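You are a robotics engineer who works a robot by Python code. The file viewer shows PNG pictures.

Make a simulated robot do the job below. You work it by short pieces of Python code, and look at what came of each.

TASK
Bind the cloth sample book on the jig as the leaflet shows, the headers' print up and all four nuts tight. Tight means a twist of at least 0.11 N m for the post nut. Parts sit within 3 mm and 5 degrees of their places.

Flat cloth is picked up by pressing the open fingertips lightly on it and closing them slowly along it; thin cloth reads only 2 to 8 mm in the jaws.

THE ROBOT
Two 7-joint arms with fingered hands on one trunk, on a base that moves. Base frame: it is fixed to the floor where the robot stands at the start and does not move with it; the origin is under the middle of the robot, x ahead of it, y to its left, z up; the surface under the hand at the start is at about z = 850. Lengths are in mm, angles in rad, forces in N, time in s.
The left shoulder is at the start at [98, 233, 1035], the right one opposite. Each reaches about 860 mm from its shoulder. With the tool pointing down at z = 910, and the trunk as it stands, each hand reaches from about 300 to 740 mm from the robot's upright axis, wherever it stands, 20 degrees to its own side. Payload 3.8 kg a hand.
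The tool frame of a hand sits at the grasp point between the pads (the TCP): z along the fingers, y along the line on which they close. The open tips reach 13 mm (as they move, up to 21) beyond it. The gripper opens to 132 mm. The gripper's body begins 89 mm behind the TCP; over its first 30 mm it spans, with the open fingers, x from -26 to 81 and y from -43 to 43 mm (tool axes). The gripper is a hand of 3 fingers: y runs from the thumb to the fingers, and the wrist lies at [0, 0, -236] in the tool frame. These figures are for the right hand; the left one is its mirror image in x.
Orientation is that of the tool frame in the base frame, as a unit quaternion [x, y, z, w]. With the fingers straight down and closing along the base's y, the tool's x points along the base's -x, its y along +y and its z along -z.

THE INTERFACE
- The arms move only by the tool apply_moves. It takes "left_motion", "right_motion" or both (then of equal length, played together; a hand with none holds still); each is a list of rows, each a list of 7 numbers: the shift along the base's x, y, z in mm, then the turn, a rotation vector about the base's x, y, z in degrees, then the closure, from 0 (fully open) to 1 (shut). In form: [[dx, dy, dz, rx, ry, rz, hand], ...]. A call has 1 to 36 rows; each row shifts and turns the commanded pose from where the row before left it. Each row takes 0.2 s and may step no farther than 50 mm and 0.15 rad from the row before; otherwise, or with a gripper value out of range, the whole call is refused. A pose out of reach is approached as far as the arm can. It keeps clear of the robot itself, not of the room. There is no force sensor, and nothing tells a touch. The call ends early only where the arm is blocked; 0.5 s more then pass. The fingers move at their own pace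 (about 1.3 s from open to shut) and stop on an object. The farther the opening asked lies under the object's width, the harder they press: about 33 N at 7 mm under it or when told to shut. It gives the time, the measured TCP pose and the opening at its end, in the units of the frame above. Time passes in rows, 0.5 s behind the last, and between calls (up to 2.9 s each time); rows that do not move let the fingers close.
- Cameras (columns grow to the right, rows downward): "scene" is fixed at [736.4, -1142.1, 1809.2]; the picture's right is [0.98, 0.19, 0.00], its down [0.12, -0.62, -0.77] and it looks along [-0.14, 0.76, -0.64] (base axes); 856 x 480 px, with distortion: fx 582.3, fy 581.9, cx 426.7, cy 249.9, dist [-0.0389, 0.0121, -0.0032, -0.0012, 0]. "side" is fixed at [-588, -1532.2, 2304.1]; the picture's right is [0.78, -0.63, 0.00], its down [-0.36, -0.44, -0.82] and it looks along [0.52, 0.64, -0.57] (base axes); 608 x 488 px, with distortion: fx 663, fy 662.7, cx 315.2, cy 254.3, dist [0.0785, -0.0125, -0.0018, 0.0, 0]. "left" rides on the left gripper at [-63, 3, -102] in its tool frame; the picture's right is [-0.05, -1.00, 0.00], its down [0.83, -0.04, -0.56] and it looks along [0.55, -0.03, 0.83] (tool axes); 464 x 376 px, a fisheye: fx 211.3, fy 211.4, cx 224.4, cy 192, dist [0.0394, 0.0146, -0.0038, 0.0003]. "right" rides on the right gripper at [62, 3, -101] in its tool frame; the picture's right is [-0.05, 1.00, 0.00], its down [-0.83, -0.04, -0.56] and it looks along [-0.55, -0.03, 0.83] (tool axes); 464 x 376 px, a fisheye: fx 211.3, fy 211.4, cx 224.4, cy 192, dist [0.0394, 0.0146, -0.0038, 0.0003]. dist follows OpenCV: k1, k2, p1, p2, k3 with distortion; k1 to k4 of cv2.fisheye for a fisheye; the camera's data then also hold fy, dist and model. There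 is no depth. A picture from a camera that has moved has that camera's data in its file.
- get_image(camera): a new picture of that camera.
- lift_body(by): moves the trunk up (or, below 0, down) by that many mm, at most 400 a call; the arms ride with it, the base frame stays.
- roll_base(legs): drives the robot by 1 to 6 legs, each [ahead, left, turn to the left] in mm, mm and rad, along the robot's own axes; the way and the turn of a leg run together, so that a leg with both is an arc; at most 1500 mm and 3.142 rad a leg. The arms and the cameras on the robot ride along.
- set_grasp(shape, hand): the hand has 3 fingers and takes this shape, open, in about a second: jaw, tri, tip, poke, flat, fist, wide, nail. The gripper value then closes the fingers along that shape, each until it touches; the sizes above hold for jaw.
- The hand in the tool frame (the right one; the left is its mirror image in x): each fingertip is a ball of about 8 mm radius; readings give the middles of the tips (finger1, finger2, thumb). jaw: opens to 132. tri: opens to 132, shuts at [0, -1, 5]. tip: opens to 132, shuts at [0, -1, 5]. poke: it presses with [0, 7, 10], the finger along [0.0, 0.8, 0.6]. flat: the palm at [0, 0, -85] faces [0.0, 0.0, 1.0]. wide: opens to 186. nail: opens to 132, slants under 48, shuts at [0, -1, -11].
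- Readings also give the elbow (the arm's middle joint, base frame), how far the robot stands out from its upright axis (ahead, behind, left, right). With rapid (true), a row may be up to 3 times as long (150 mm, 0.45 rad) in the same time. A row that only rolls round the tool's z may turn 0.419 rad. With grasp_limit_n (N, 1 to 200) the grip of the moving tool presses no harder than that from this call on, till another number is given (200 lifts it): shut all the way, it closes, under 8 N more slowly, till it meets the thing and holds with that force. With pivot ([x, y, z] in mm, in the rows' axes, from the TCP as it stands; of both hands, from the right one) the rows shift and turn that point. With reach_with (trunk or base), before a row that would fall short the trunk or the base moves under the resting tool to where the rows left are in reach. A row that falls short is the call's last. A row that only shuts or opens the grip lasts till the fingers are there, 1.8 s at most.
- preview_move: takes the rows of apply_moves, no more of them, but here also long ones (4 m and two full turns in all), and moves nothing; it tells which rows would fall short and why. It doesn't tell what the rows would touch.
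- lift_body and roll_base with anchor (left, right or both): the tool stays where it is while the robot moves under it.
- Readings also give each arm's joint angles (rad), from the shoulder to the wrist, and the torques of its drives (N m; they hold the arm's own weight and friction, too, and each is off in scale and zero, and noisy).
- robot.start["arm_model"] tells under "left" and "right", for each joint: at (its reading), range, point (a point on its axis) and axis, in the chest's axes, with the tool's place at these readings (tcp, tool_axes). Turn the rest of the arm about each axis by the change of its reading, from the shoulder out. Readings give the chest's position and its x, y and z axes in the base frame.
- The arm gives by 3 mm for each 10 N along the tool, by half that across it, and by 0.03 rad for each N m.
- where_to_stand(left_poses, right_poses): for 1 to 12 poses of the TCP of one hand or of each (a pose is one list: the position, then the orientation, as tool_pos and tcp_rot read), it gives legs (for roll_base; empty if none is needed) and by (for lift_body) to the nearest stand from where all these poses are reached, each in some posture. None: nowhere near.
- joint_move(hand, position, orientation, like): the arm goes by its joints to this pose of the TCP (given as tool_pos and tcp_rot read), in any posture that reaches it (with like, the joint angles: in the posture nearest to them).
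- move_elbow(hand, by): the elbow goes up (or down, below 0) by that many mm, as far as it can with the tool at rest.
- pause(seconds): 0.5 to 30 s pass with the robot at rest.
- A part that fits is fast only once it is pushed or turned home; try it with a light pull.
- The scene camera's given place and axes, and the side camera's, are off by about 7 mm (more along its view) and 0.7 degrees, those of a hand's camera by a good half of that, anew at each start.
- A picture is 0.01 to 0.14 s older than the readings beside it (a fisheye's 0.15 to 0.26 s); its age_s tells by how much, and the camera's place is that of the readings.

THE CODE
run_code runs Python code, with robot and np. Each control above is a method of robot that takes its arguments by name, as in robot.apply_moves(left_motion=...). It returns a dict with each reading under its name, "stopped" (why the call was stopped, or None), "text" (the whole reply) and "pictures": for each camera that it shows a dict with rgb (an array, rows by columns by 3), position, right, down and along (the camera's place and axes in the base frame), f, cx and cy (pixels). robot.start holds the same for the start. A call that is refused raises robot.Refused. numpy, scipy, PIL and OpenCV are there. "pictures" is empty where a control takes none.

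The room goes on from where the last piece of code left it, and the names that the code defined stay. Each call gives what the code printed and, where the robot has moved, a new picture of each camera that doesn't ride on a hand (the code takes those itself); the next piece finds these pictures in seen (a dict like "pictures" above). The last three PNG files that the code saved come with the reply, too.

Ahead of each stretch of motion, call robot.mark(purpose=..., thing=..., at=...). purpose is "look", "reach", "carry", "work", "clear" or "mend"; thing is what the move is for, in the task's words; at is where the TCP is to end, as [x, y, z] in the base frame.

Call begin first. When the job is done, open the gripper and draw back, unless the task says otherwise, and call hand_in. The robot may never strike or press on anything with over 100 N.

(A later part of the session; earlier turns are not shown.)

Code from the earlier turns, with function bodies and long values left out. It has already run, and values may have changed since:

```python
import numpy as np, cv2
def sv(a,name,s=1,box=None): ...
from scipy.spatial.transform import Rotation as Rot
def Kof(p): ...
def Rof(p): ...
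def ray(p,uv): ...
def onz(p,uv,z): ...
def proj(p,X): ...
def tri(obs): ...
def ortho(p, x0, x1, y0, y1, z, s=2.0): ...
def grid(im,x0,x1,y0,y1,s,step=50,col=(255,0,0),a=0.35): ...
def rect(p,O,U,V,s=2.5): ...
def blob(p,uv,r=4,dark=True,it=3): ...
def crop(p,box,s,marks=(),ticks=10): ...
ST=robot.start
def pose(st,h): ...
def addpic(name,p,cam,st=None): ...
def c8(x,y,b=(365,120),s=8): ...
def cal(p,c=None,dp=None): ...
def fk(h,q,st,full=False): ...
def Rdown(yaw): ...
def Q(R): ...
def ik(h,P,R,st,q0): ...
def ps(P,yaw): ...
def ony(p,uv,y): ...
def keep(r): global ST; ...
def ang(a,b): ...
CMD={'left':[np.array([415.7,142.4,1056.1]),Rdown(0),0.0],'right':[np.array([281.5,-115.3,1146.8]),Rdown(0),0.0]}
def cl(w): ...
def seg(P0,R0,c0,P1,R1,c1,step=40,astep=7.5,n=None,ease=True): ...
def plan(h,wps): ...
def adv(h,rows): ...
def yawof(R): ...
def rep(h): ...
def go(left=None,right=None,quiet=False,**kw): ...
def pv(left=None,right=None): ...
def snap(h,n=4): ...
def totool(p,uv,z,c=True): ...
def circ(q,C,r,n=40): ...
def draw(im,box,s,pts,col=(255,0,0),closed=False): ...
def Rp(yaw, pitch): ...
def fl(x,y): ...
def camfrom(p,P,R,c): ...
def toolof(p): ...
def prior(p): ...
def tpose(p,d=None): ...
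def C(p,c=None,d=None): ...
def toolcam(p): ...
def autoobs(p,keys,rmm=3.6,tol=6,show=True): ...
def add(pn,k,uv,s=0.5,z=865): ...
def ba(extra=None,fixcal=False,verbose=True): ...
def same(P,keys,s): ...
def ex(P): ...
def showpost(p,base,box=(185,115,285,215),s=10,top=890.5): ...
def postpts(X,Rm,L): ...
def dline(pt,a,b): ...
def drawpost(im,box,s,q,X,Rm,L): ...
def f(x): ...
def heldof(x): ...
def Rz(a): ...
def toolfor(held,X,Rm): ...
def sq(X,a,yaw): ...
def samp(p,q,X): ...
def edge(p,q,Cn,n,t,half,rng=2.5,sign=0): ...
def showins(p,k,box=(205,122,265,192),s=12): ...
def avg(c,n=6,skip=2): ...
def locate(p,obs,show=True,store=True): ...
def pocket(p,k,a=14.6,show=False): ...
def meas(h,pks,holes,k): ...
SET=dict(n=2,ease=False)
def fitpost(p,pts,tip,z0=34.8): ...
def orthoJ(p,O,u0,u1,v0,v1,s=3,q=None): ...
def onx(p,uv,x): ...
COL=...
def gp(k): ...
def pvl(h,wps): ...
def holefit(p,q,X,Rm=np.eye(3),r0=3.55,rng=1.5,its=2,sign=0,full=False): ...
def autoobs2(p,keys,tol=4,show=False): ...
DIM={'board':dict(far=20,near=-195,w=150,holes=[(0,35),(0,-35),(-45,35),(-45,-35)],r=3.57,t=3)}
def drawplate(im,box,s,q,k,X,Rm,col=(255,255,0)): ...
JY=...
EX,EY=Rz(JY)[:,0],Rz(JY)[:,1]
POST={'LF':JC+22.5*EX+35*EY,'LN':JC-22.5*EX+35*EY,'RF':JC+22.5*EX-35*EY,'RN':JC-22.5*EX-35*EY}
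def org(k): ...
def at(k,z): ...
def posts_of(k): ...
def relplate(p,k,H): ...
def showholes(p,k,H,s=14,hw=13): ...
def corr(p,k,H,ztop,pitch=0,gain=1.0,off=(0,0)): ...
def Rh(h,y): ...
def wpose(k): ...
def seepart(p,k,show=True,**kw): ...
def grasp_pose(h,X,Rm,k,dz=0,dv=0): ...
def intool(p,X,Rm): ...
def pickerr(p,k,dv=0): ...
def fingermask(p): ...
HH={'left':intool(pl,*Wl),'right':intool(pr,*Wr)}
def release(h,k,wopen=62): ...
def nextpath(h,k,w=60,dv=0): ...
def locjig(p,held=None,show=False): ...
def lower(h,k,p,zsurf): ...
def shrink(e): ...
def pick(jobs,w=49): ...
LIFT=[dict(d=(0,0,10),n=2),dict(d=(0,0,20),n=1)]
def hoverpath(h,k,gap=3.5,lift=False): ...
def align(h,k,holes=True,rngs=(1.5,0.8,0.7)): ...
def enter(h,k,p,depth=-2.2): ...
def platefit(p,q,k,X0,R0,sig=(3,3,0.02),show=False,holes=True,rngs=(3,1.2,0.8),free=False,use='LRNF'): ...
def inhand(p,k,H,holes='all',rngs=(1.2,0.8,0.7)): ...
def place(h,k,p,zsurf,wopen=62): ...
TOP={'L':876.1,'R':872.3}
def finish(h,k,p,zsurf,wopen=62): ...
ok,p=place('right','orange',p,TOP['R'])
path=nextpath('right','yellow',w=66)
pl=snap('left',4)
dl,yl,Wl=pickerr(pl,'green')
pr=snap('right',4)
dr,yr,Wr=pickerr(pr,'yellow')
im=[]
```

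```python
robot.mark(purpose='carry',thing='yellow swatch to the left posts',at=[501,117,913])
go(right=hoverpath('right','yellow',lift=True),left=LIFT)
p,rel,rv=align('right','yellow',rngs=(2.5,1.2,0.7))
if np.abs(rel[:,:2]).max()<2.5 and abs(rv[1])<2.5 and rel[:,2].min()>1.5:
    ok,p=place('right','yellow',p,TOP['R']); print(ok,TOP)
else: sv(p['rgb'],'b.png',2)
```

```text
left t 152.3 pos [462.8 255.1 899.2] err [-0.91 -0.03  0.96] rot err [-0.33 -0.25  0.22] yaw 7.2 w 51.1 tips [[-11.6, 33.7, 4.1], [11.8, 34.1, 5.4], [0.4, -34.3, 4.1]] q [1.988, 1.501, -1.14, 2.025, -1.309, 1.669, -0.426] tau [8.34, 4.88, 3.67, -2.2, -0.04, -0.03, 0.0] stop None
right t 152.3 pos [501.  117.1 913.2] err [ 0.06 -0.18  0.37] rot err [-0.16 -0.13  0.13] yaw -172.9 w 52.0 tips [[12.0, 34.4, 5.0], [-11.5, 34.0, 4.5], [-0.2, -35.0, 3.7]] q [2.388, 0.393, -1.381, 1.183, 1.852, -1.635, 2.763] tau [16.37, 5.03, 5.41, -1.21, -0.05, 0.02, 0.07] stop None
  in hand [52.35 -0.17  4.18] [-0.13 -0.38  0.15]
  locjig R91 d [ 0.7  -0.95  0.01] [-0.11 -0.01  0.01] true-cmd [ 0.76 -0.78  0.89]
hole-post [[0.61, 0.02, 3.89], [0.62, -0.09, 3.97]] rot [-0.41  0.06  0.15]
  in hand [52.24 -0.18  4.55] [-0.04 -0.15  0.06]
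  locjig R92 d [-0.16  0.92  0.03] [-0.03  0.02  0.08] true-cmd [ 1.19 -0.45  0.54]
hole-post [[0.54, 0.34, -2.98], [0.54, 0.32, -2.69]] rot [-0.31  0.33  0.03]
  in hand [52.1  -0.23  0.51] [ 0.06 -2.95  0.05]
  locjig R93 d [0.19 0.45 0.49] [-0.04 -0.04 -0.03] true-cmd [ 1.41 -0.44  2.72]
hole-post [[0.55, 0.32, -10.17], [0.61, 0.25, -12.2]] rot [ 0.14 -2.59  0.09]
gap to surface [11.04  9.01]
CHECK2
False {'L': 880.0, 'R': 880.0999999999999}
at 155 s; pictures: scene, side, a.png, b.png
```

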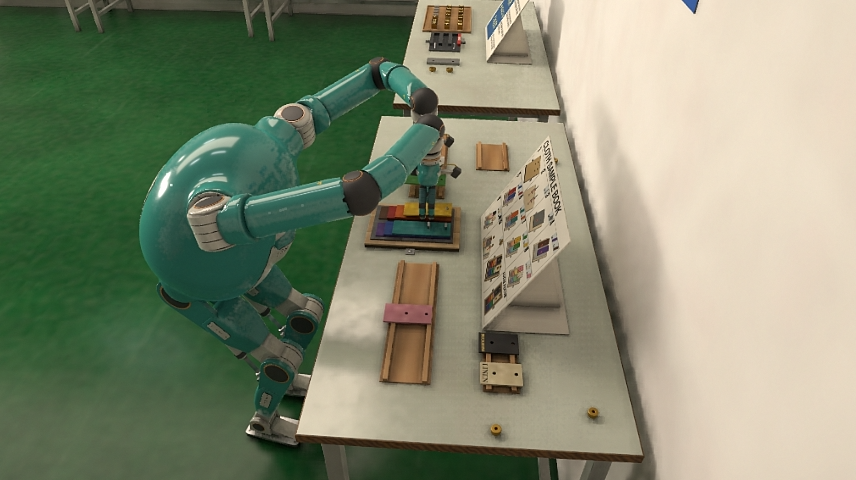

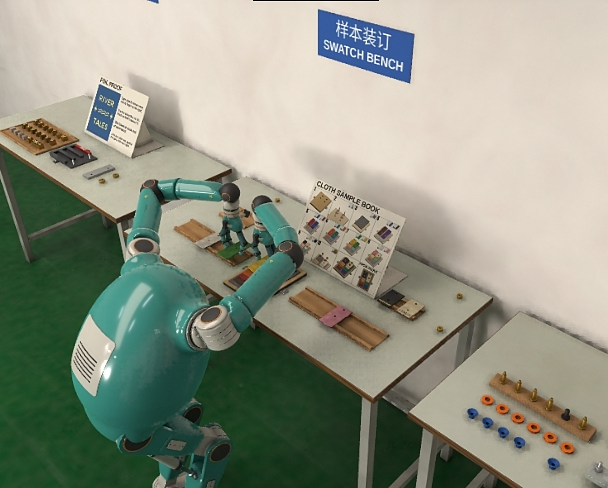

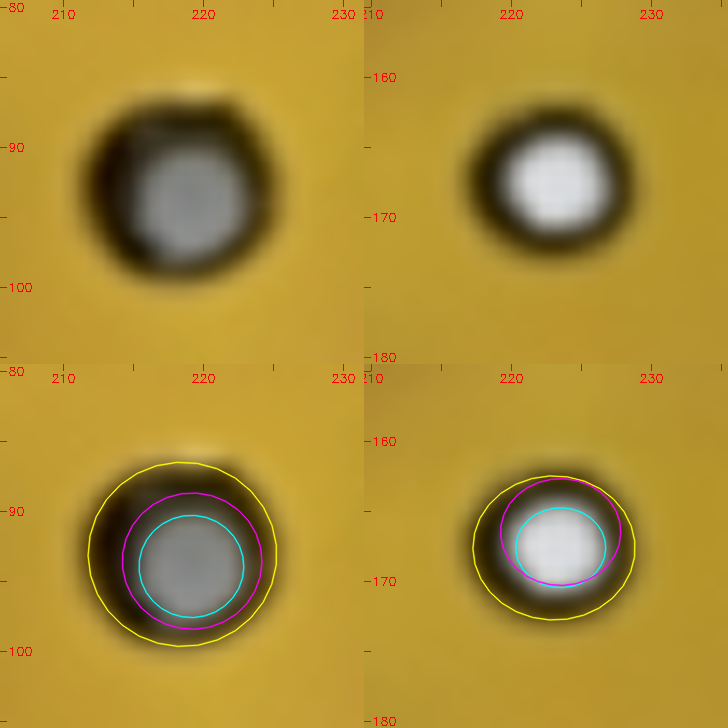

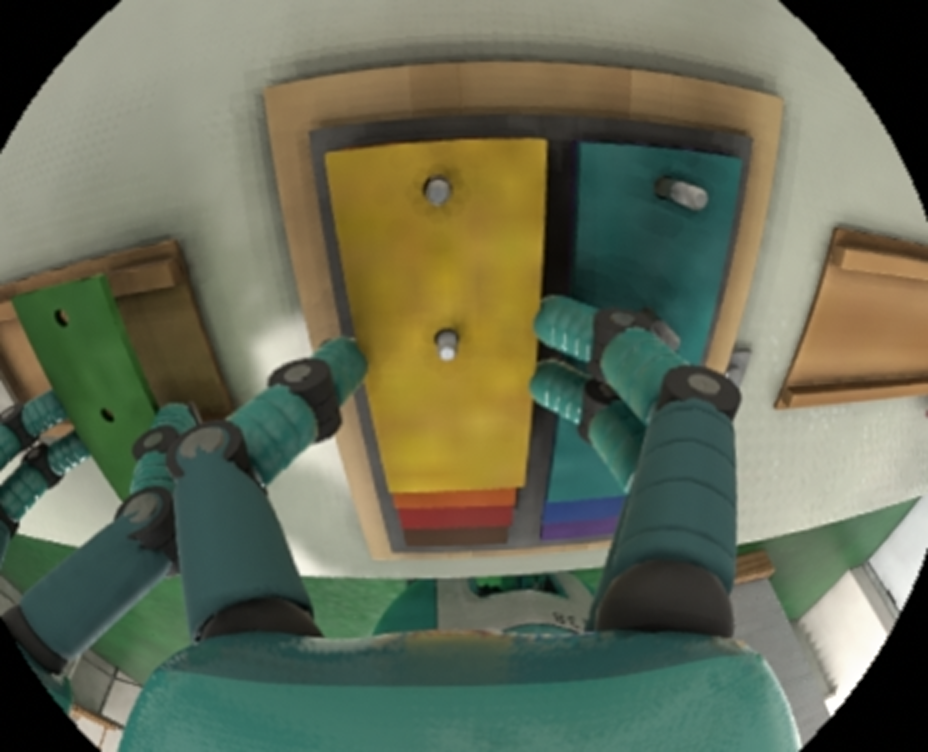

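```python
def finish2(h,k,wopen=62):
    release(h,k,wopen)
    p=snap(h,4); locjig(p,(k,HH[h])); Xw,Rw=platefit(p,C(p),k,at(k,TOP[COL[k]]+DIM[k]['t']),Rz(JY),show=True,holes=False,sig=(1,2,np.array([0.002,0.02])),rngs=(2,1,0.7)); print('placed top',Xw[2],Xw[2]+Rw[2,0]*DIM[k]['near']); sv(p['rgb'],'b.png',1.5)
    return p,Xw,Rw
p,Xw,Rw=finish2('right','yellow',60)
```

```text
locjig R94 d [-0.35  0.35 -0.02] [-0.05  0.02 -0.01] true-cmd [ 1.28 -0.85 -0.49]
yellow d [ 0.01 -0.72 15.28] [ 0.19 -7.29 -0.17] dims [ 0.03  0.   -0.    0.  ] n [58, 0, 25, 0] med res px [0.06, None, 0.25, None]
placed top 899.1765624824048 884.4418371526598
at 156 s; pictures: scene, side, b.png
```

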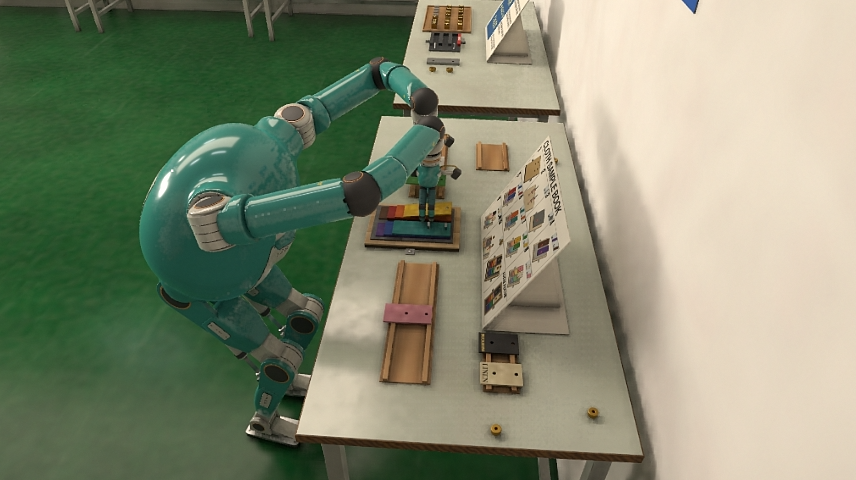

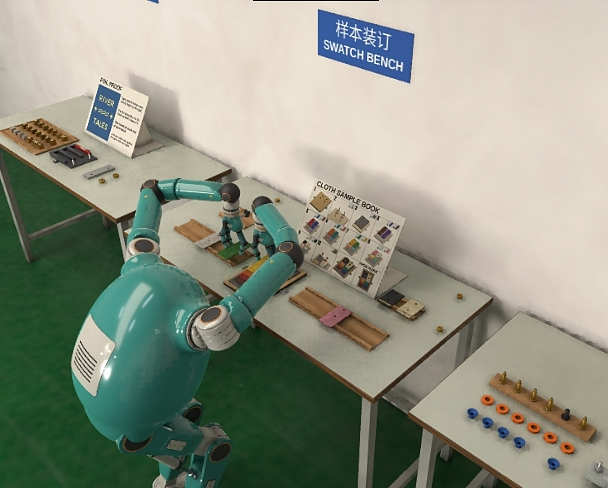

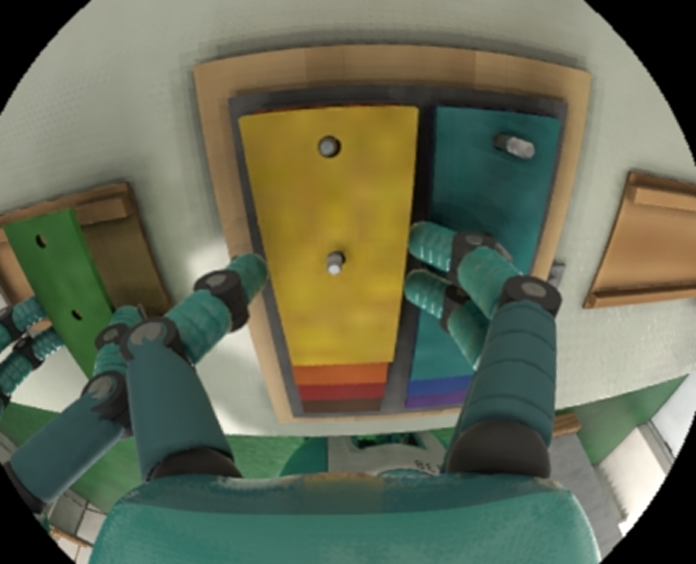

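```python
p=snap('right',10); locjig(p,('yellow',HH['right']))
q=C(p)
Xy,Ry=platefit(p,q,'yellow',Xw,Rw,show=True,holes=False,sig=(1,2,np.array([0.02,0.02])),rngs=(1.5,1,0.7))
print(Xy,Rot.from_matrix(Rz(JY).T@Ry).as_rotvec(degrees=True))
for u,j in((0,'LF'),(-45,'LN')):
    Xh=Xy+Ry@np.array([u,0,-3.9]); print(j,(Xh-POST[j])@Rz(JY),Xh[2])
print(POST, ST['right_fingertips'], tpose(p)[0])
pl=snap('left',8)
a=cv2.resize(p['rgb'][140:210,190:290],None,fx=9,fy=9,interpolation=cv2.INTER_CUBIC)
b=cv2.resize(p['rgb'][65:135,190:290],None,fx=9,fy=9,interpolation=cv2.INTER_CUBIC)
sv(np.vstack([b,a]),'a.png',1); sv(pl['rgb'],'b.png',2)
sv(cv2.resize(p['rgb'][75:120,315:375],None,fx=14,fy=14,interpolation=cv2.INTER_CUBIC),'c.png',1)
```

```text
locjig R95 d [-0.34  0.34 -0.03] [-0.04  0.01 -0.01] true-cmd [ 1.28 -0.86 -0.49]
yellow d [-0.08 -0.26  0.26] [ 1.27 -0.03  0.11] dims [-0.01  0.    0.01  0.  ] n [67, 0, 25, 0] med res px [0.05, None, 0.1, None]
[552.91 122.1  899.44] [ 0.55 -7.44 -0.14]
LF [ 0.32 -0.92 31.51] 895.5716632702189
LN [ 0.7  -0.78 25.69] 889.745471997564
{'LF': array([552.97, 123.07, 864.06]), 'LN': array([508.32, 117.49, 864.06]), 'RF': array([561.65,  53.61, 864.06]), 'RN': array([517.  ,  48.03, 864.06])} [[12.0, 36.6, 5.6], [-12.5, 37.0, 5.5], [0.4, -37.1, 3.9]] [501.57 116.25 892.66]
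at 156 s; pictures: a.png, b.png, c.png
```

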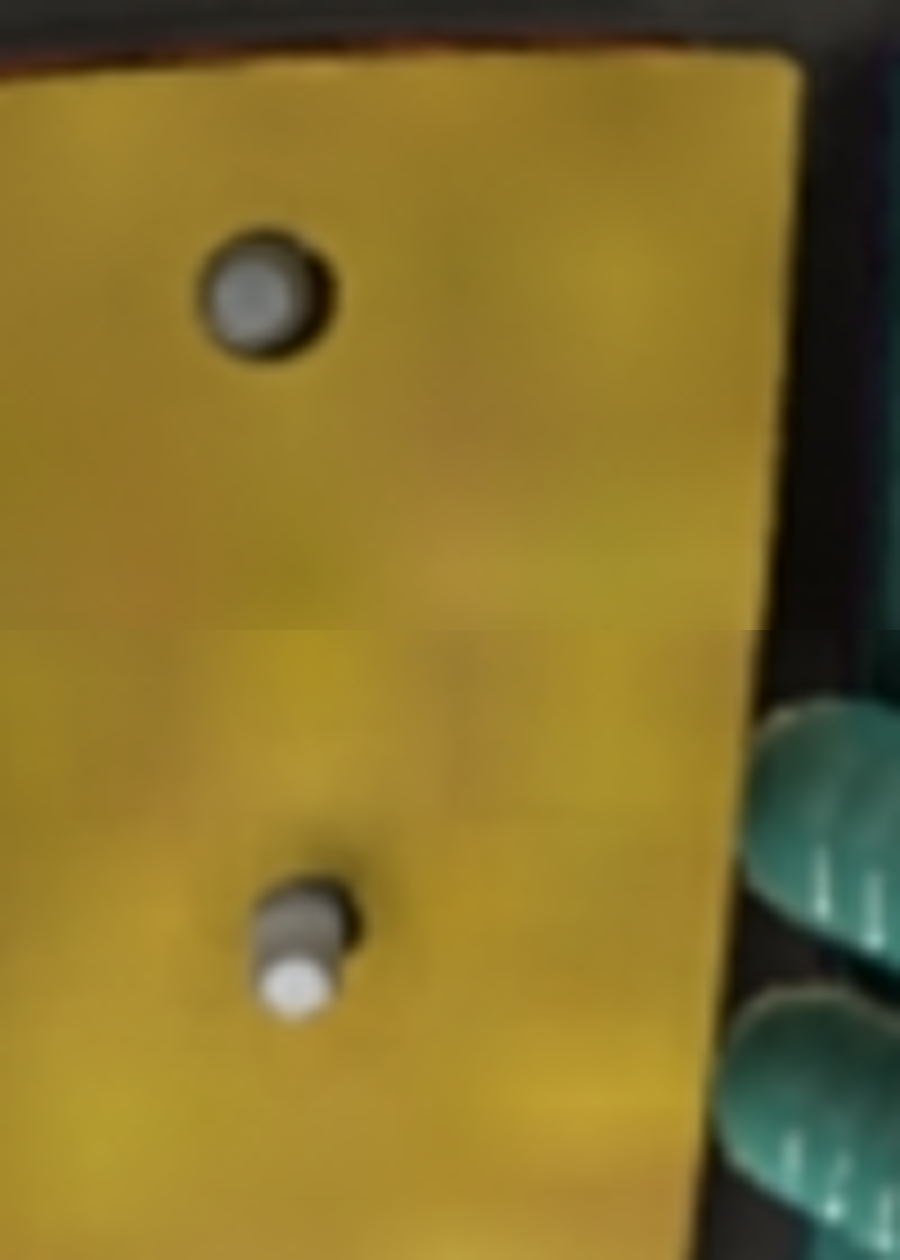

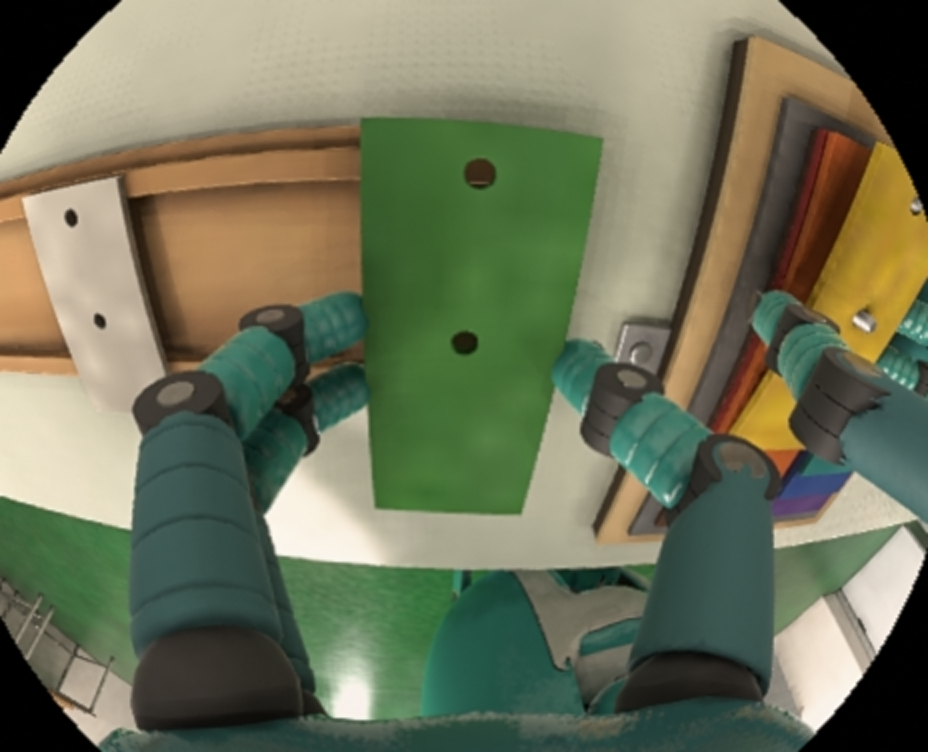

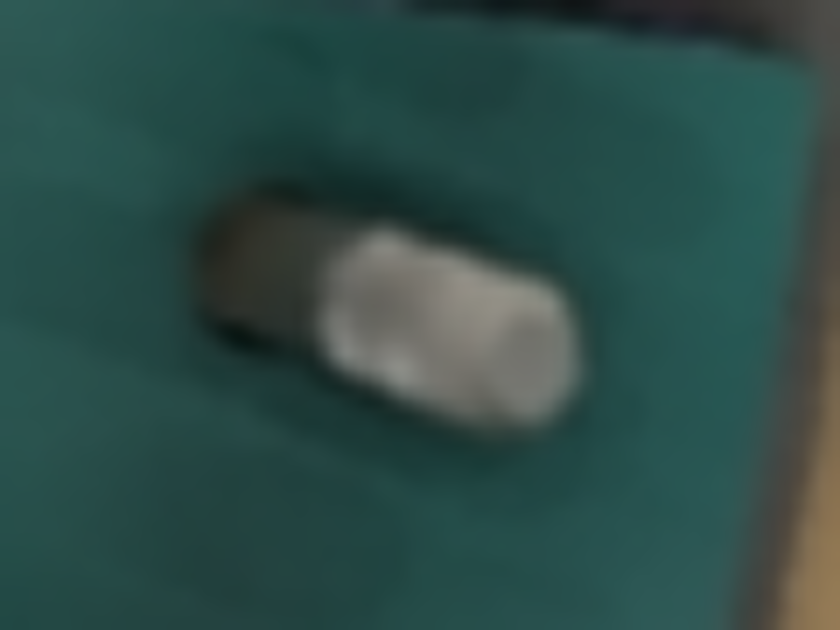

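```python
robot.mark(purpose='mend',thing='yellow swatch hanging on the post shoulder',at=(CMD['right'][0]-1.8*EX+1.7*EY).tolist())
go(right=[dict(d=-1.8*EX+1.7*EY,n=4,ease=False),SET])
def seated(h,k,z0=None):
    p=snap(h,5); locjig(p,(k,HH[h])); out=[]
    for dz,pit in ((0,0),(14,-7),(5,-2.5)):
        X0=at(k,TOP[COL[k]]+DIM[k]['t']+dz); R0=Rz(JY)@Rot.from_rotvec([0,pit,0],degrees=True).as_matrix()
        Xw,Rw=platefit(p,C(p),k,X0,R0,show=True,holes=False,sig=(1,2,np.array([0.002,0.02])),rngs=(2,1,0.7)); print('  top far/near',Xw[2],Xw[2]+Rw[2,0]*DIM[k]['near'])
    sv(p['rgb'],'b.png',1.5); return p
p=seated('right','yellow')
```

```text
right t 157.4 pos [500.2 117.5 892.8] err [ 1.91 -1.07 -0.36] rot err [-0.16 -0.13  0.13] yaw -172.9 w 59.2 tips [[12.0, 36.6, 5.6], [-12.5, 37.0, 5.5], [0.4, -37.1, 3.9]] q [2.356, 0.389, -1.391, 1.216, 1.827, -1.604, 2.784] tau [16.75, 4.67, 5.47, -1.37, -0.03, -0.07, 0.04] stop None
  locjig R97 d [-0.39  0.18  0.22] [-0.05  0.03  0.02] true-cmd [ 0.95 -0.58 -0.29]
yellow d [0.73 0.55 0.53] [ 0.03 -0.04  0.32] dims [-0.01  0.04  0.01  0.  ] n [73, 25, 25, 0] med res px [0.06, 0.05, 0.12, None]
  top far/near 884.43193469472 884.3430000686562
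yellow d [-1.12  1.84 -5.85] [-0.15  2.59  1.27] dims [-0.11  0.    0.06  0.  ] n [54, 0, 25, 0] med res px [0.1, None, 0.18, None]
  top far/near 892.0459814075641 883.0772283409613
yellow d [ 0.75  0.52 -4.3 ] [-0.03  2.4   0.32] dims [-0.04  0.02 -0.01  0.  ] n [73, 25, 25, 0] med res px [0.06, 0.05, 0.13, None]
  top far/near 884.6019942328643 884.3720167988123
at 157 s; pictures: scene, side, b.png
```

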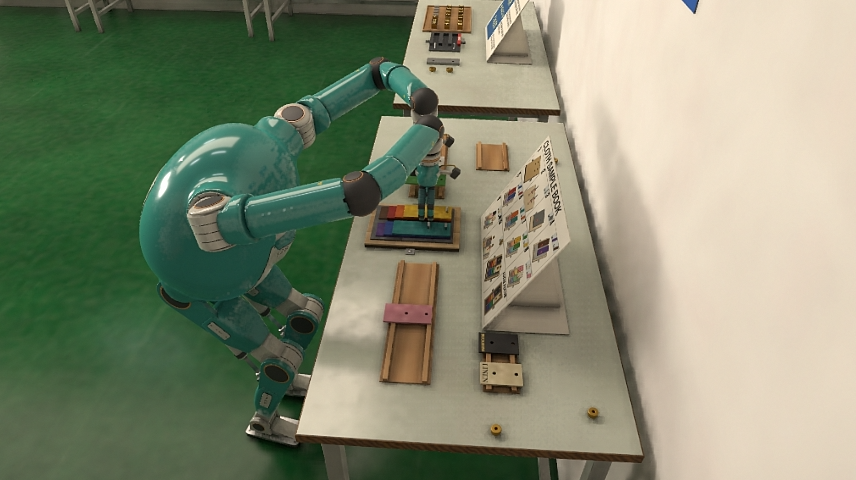

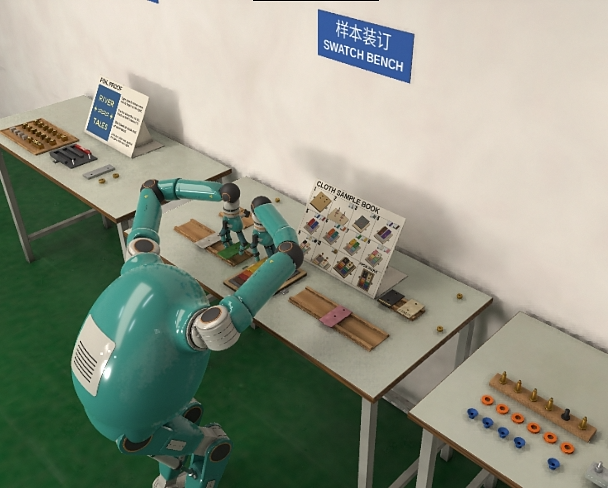

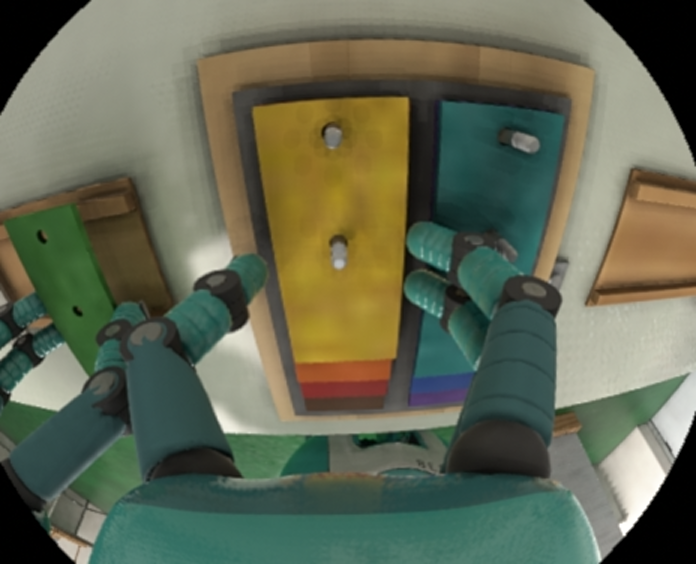

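```python
TOP['L']=884.2
Rp_=nextpath('right','pink',w=66); Lp=[dict(n=3,ease=False)]+hoverpath('left','green')
def sim(h,wps):
    P=CMD[h][0].copy(); out=[]
    for r in plan(h,wps): P=P+np.array(r[:3]); out.append(P.copy())
    return np.array(out)
a=sim('right',Rp_); b=sim('left',Lp); n=max(len(a),len(b)); a=np.r_[a,np.repeat(a[-1:],n-len(a),0)]; b=np.r_[b,np.repeat(b[-1:],n-len(b),0)]
gap=(b-a)@EY; print(gap.round(0))
if gap.min()>138 and gap[4:].min()>160:
    robot.mark(purpose='carry',thing='green swatch to the right posts (right hand on to the pink swatch)',at=b[-1].tolist())
    go(left=Lp,right=Rp_)
    p,rel,rv=align('left','green',rngs=(2.5,1.2,0.7))
```

```text
[140. 140. 175. 185. 189. 193. 198. 202. 206. 238. 270. 283. 295. 295. 295.]
left t 160.5 pos [508.9  46.6 914.2] err [-2.12 -1.03  2.06] rot err [ 0.08 -0.18  0.02] yaw 7.8 w 51.1 tips [[-11.6, 33.7, 4.1], [11.8, 34.1, 5.4], [0.4, -34.3, 4.1]] q [2.203, 0.859, -1.218, 1.641, -1.363, 1.724, -0.136] tau [12.3, 5.25, 3.34, -1.71, -0.05, -0.01, -0.06] stop None
right t 160.5 pos [ 526.9 -247.8  887.7] err [0.42 0.16 0.43] rot err [-0.14  0.45 -0.07] yaw -172.8 w 64.5 tips [[11.9, 41.7, 5.2], [-11.9, 40.2, 4.8], [-0.1, -41.2, 3.7]] q [2.154, 1.368, -1.386, 1.765, 1.82, -1.606, 2.328] tau [12.45, 3.06, 6.09, -1.09, -0.12, 0.01, 0.0] stop None
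  in hand [-51.7   -0.58   2.81] [ 0.03  0.49 -0.72]
  locjig L98 d [ 0.24  0.34 -1.5 ] [ 0.02  0.17 -0.02] true-cmd [-0.95 -0.42  0.71]
hole-post [[-0.33, 0.02, 4.68], [-0.33, 0.07, 5.19]] rot [ 0.02  0.66 -0.07]
at 161 s; pictures: scene, side
```

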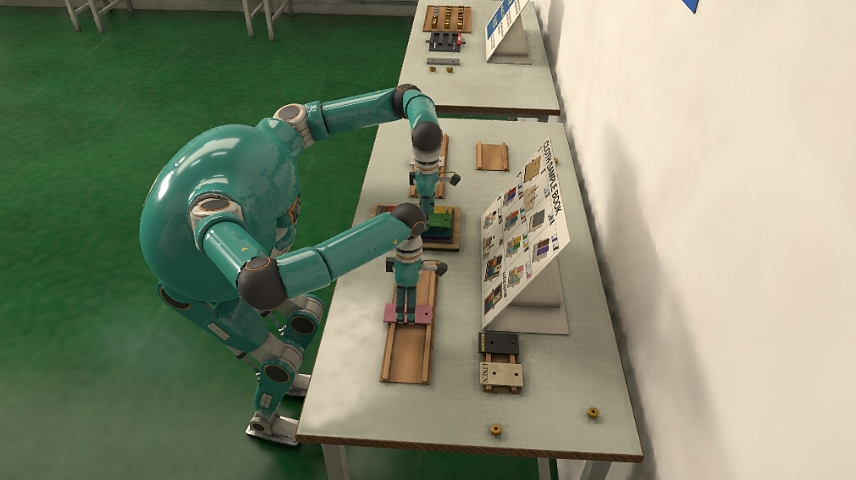

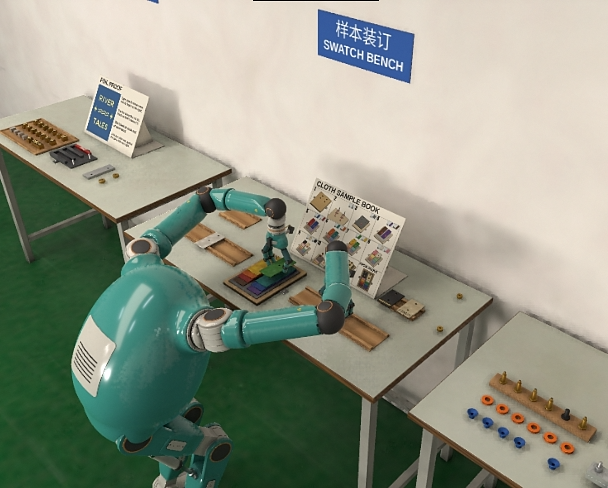

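```python
robot.mark(purpose='carry',thing='green swatch onto the right posts',at=[510,47,897])
ok,p=place('left','green',p,TOP['L']-1.0,wopen=61); print(ok,TOP)
```

```text
in hand [-51.57  -0.59   3.4 ] [-0.02  0.6  -0.69]
  locjig L99 d [ 0.84 -0.15  0.09] [ 0.01  0.09 -0.07] true-cmd [ 0.46 -0.44  0.93]
hole-post [[1.15, -0.05, -2.73], [1.14, -0.02, -2.5]] rot [ 0.06  0.3  -0.03]
CHECK
False {'L': 884.2, 'R': 880.0999999999999}
at 162 s; pictures: scene, side, a.png
```

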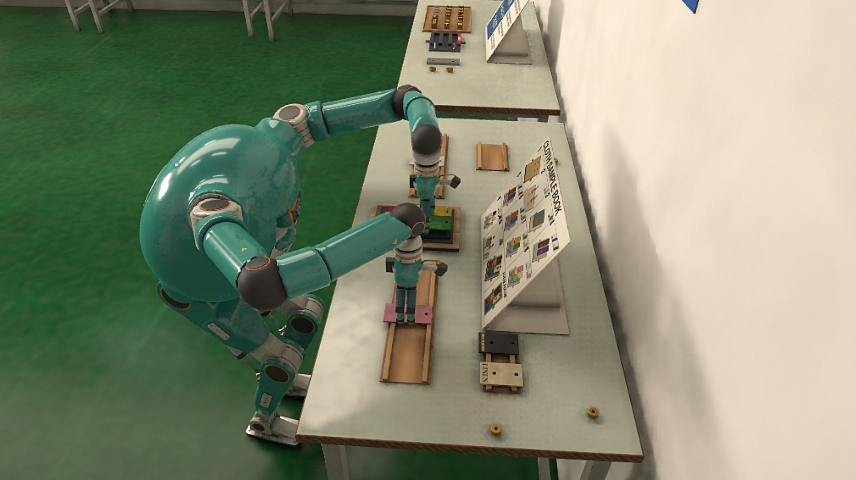

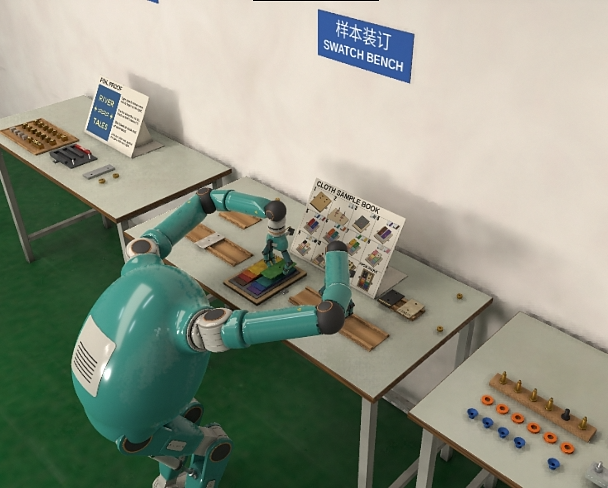

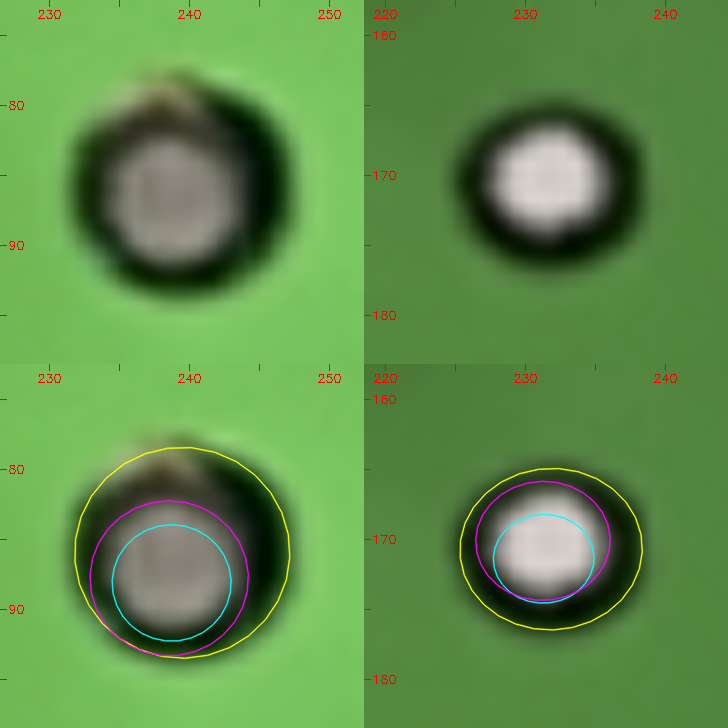

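```python
ok,p=finish('left','green',p,TOP['L']-1.0,wopen=61); print(ok,TOP)
```

```text
in hand [-51.61  -0.58   2.9 ] [-0.    0.47 -0.72]
  locjig L100 d [ 0.24  0.14 -0.67] [ 0.1   0.2  -0.12] true-cmd [-0.32 -0.1  -0.13]
hole-post [[-0.17, 0.34, -12.09], [-0.18, 0.39, -11.97]] rot [ 0.14  0.17 -0.06]
gap to surface [6.02 6.15]
  locjig L101 d [ 0.04  0.17 -0.83] [ 0.02  0.18 -0.13] true-cmd [-0.46  0.04  0.01]
green d [-0.08 -0.18  0.06] [ 0.05  0.06 -0.11] dims [-0.08  0.05  0.09  0.  ] n [82, 25, 25, 0] med res px [0.07, 0.21, 0.11, None]
placed top 884.0602792962968 884.1775900037105
True {'L': 884.2, 'R': 883.9999999999999}
at 164 s; pictures: scene, side, b.png
```

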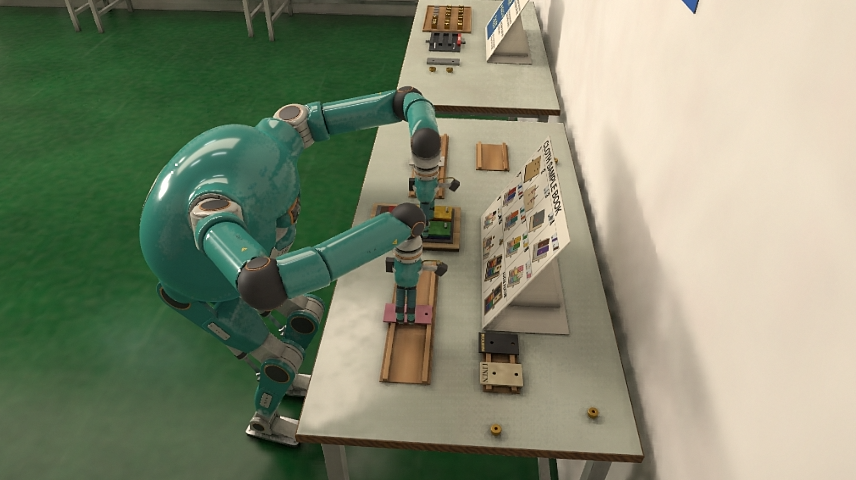

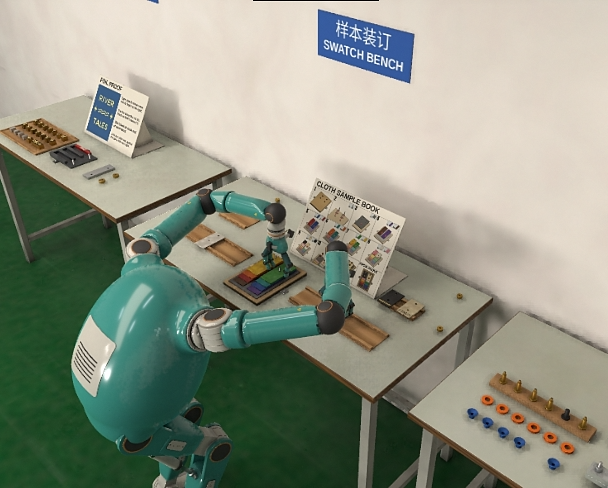

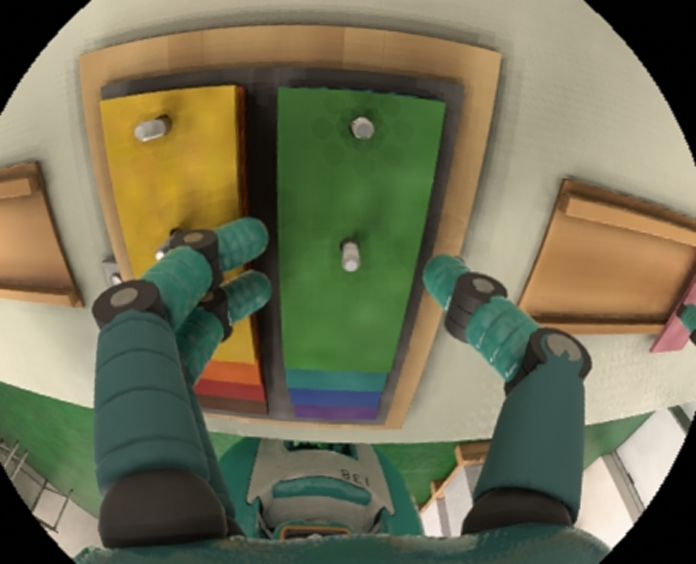

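```python
TOP['R']=884.1
path=nextpath('left','white',w=66)
robot.mark(purpose='reach',thing='white and pink swatches',at=[float(x) for x in path[-2]['P']])
go(left=path)
pl=snap('left',4); dl,yl,Wl=pickerr(pl,'white')
pr=snap('right',4); dr,yr,Wr=pickerr(pr,'pink')
def showfit(qs,name='a.png',s=1.6):
    im=[]
    for q in qs:
        a=cv2.resize(q['rgb'],None,fx=s,fy=s,interpolation=cv2.INTER_CUBIC)
        for u,v in q['edgepts']: cv2.circle(a,(int((u+.5)*s),int((v+.5)*s)),1,(255,0,255),-1)
        im.append(a)
    sv(np.hstack(im),name,1)
showfit((pl,pr))
```

```text
left t 167.0 pos [443.7 406.  888.7] err [-0.43 -1.5   0.57] rot err [-0.34 -0.14  0.05] yaw 7.3 w 65.7 tips [[-11.2, 41.2, 4.9], [11.9, 40.4, 5.6], [-0.7, -42.1, 3.9]] q [1.843, 1.874, -1.154, 1.946, -1.281, 1.592, -0.895] tau [5.91, 7.13, 4.07, -2.82, -0.12, 0.04, 0.04] stop None
white d [-0.75  0.63 -0.67] [-0.11 -0.12 -0.2 ] dims [-0.06  0.    0.13  0.06] n [67, 0, 10, 72] med res px [0.1, None, 0.4, 0.08]
left white to go [ -0.33   0.82 -20.71] yaw -0.13
pink d [ 0.83 -1.46 -0.16] [0.   0.02 0.45] dims [ 0.03  0.   -0.07  0.12] n [68, 0, 25, 72] med res px [0.12, None, 0.14, 0.07]
right pink to go [  0.68  -2.42 -18.19] yaw 0.68
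at 167 s; pictures: scene, side, a.png
```

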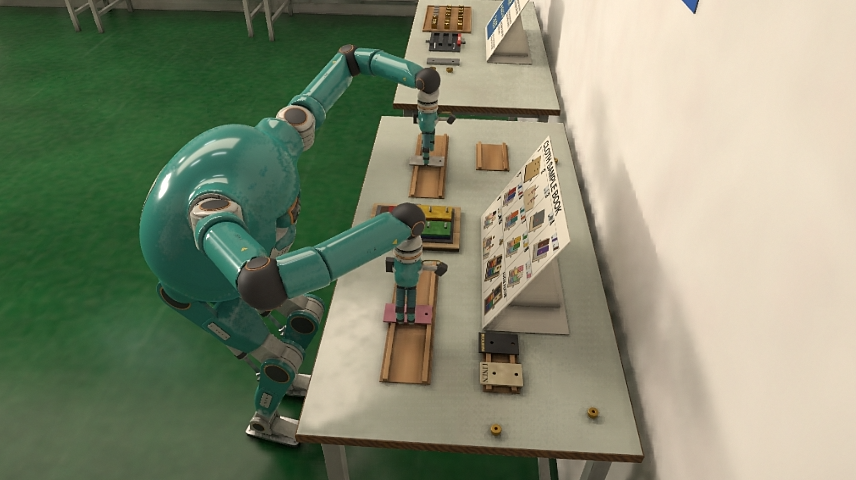

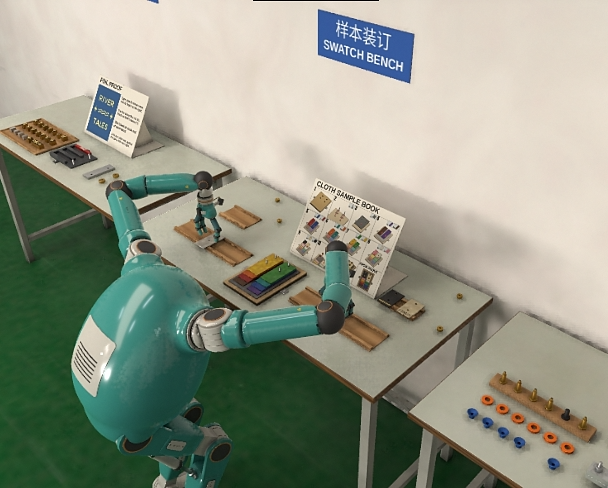

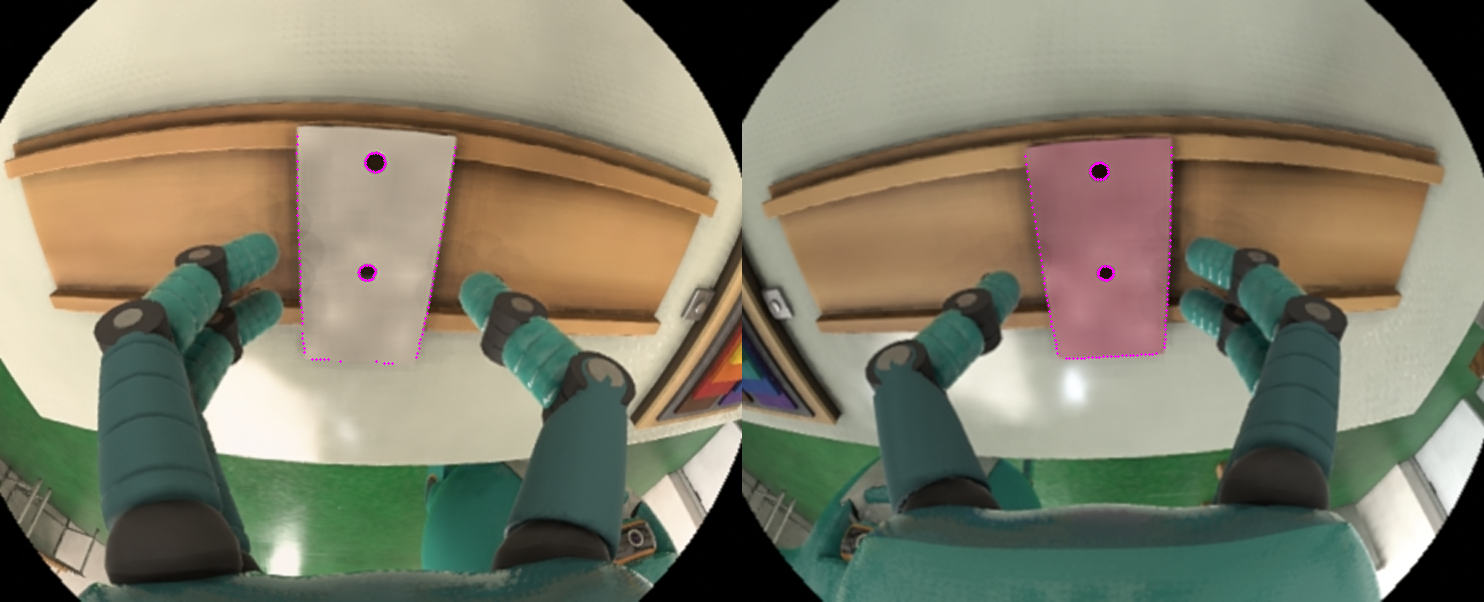

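```python
pick({'left':('white',pl,dl,yl,Wl),'right':('pink',pr,dr,yr,Wr)})
if 49.5<ST['left_grip_width']<55 and 49.5<ST['right_grip_width']<55:
    path=hoverpath('right','pink',lift=True)
    robot.mark(purpose='carry',thing='pink swatch to the left posts',at=[float(x) for x in path[-2]['P']])
    go(right=path,left=LIFT)
    p,rel,rv=align('right','pink',rngs=(2.5,1.2,0.7)); showfit((p,))
```

```text
in hand [-40.34   0.01   2.35] [-0.05 -0.36 -0.2 ]
left width 50.5 [[-12.8, 33.3, 4.7], [12.2, 33.7, 5.0], [0.3, -34.0, 4.0]]
  in hand [41.1   0.06  2.83] [ 0.   -0.29 -0.11]
right width 52.4 [[12.3, 34.7, 4.4], [-12.4, 33.8, 5.8], [-0.1, -34.0, 5.2]]
left t 173.4 pos [443.1 408.8 897.7] err [-0.84  0.8   0.28] rot err [-0.21 -0.24  0.12] yaw 7.3 w 51.0 tips [[-12.8, 33.3, 4.7], [12.2, 33.7, 5.0], [0.3, -34.0, 4.0]] q [1.831, 1.876, -1.131, 1.936, -1.278, 1.606, -0.904] tau [5.23, 7.3, 3.86, -2.2, 0.01, -0.02, -0.02] stop None
right t 173.4 pos [514.4 116.9 910.9] err [ 2.39 -1.65 -0.85] rot err [-0.11  0.16 -0.12] yaw -172.9 w 51.9 tips [[12.3, 34.7, 4.4], [-12.4, 33.8, 5.8], [-0.1, -34.0, 5.2]] q [2.379, 0.372, -1.37, 1.119, 1.833, -1.648, 2.719] tau [16.89, 4.51, 5.34, -1.58, -0.07, 0.01, 0.0] stop None
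  in hand [41.26  0.09  3.04] [-0.01 -0.28 -0.  ]
  locjig R106 d [-0.82  0.6   0.45] [-0.11  0.06  0.1 ] true-cmd [ 1.6  -0.75 -0.04]
hole-post [[1.53, -0.23, 3.03], [1.53, -0.27, 3.28]] rot [-0.19  0.3   0.05]
at 173 s; pictures: scene, side, a.png
```

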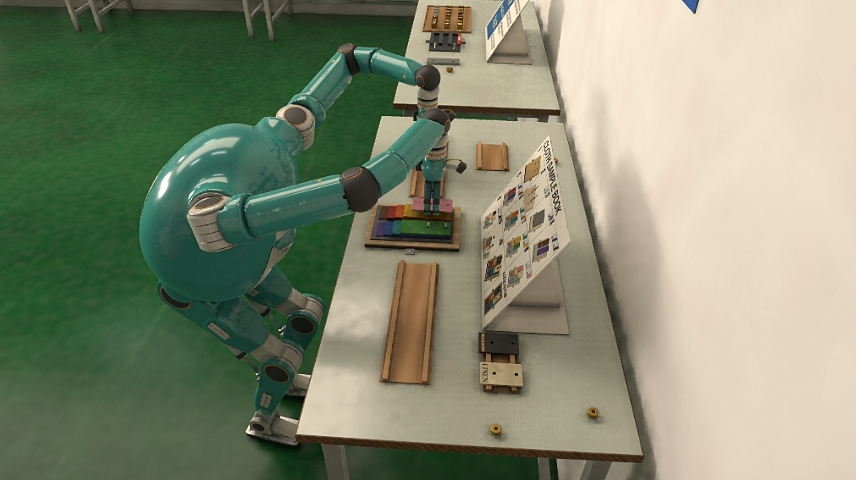

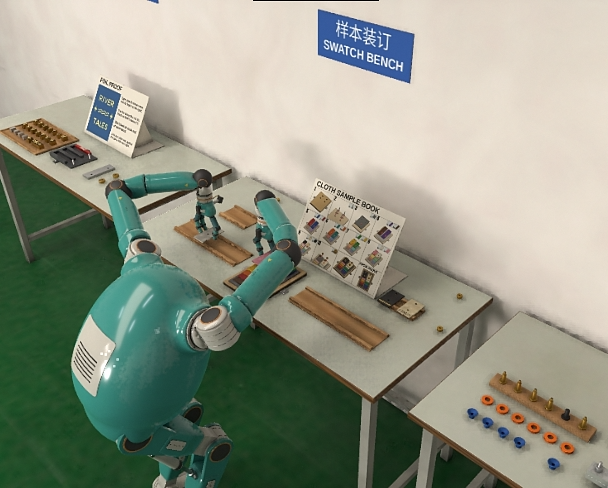

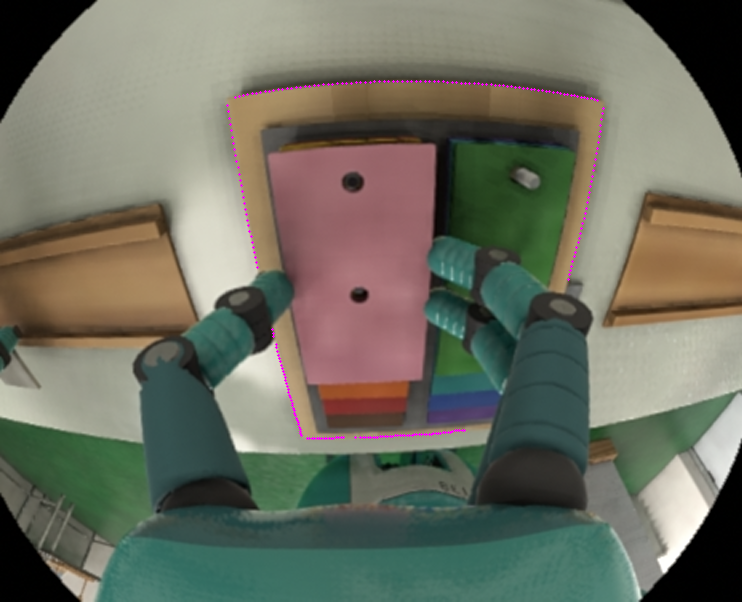

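```python
robot.mark(purpose='carry',thing='pink swatch onto the left posts',at=[512,118,897])
ok,p=place('right','pink',p,TOP['R']-1.0,wopen=61); print(ok,TOP)
```

```text
in hand [41.11 -0.02  3.84] [-0.05  0.15 -0.1 ]
  locjig R107 d [ 0.17  1.15 -0.18] [-0.15  0.02 -0.01] true-cmd [ 1.79 -1.37  0.33]
hole-post [[0.38, -0.66, -2.72], [0.37, -0.59, -2.17]] rot [-0.32  0.66 -0.09]
  in hand [41.05  0.1   3.09] [ 0.06  0.07 -0.1 ]
  locjig R108 d [-0.62 -0.4   0.83] [-0.09  0.04 -0.  ] true-cmd [ 1.76 -0.4   0.95]
hole-post [[0.1, 0.51, -11.38], [0.1, 0.57, -10.89]] rot [-0.16  0.61 -0.07]
gap to surface [6.84 7.33]
  locjig R109 d [-0.8   0.01  0.34] [-0.08  0.04 -0.  ] true-cmd [1.63 0.01 0.67]
pink d [ 0.16 -0.02  0.16] [-0.02 -0.02 -0.42] dims [ 0.   -0.   -0.01  0.  ] n [66, 0, 25, 0] med res px [0.06, None, 0.18, None]
placed top 888.2643546593472 888.2375732786846
True {'L': 888.1, 'R': 884.1}
at 177 s; pictures: scene, side, a.png, b.png
```

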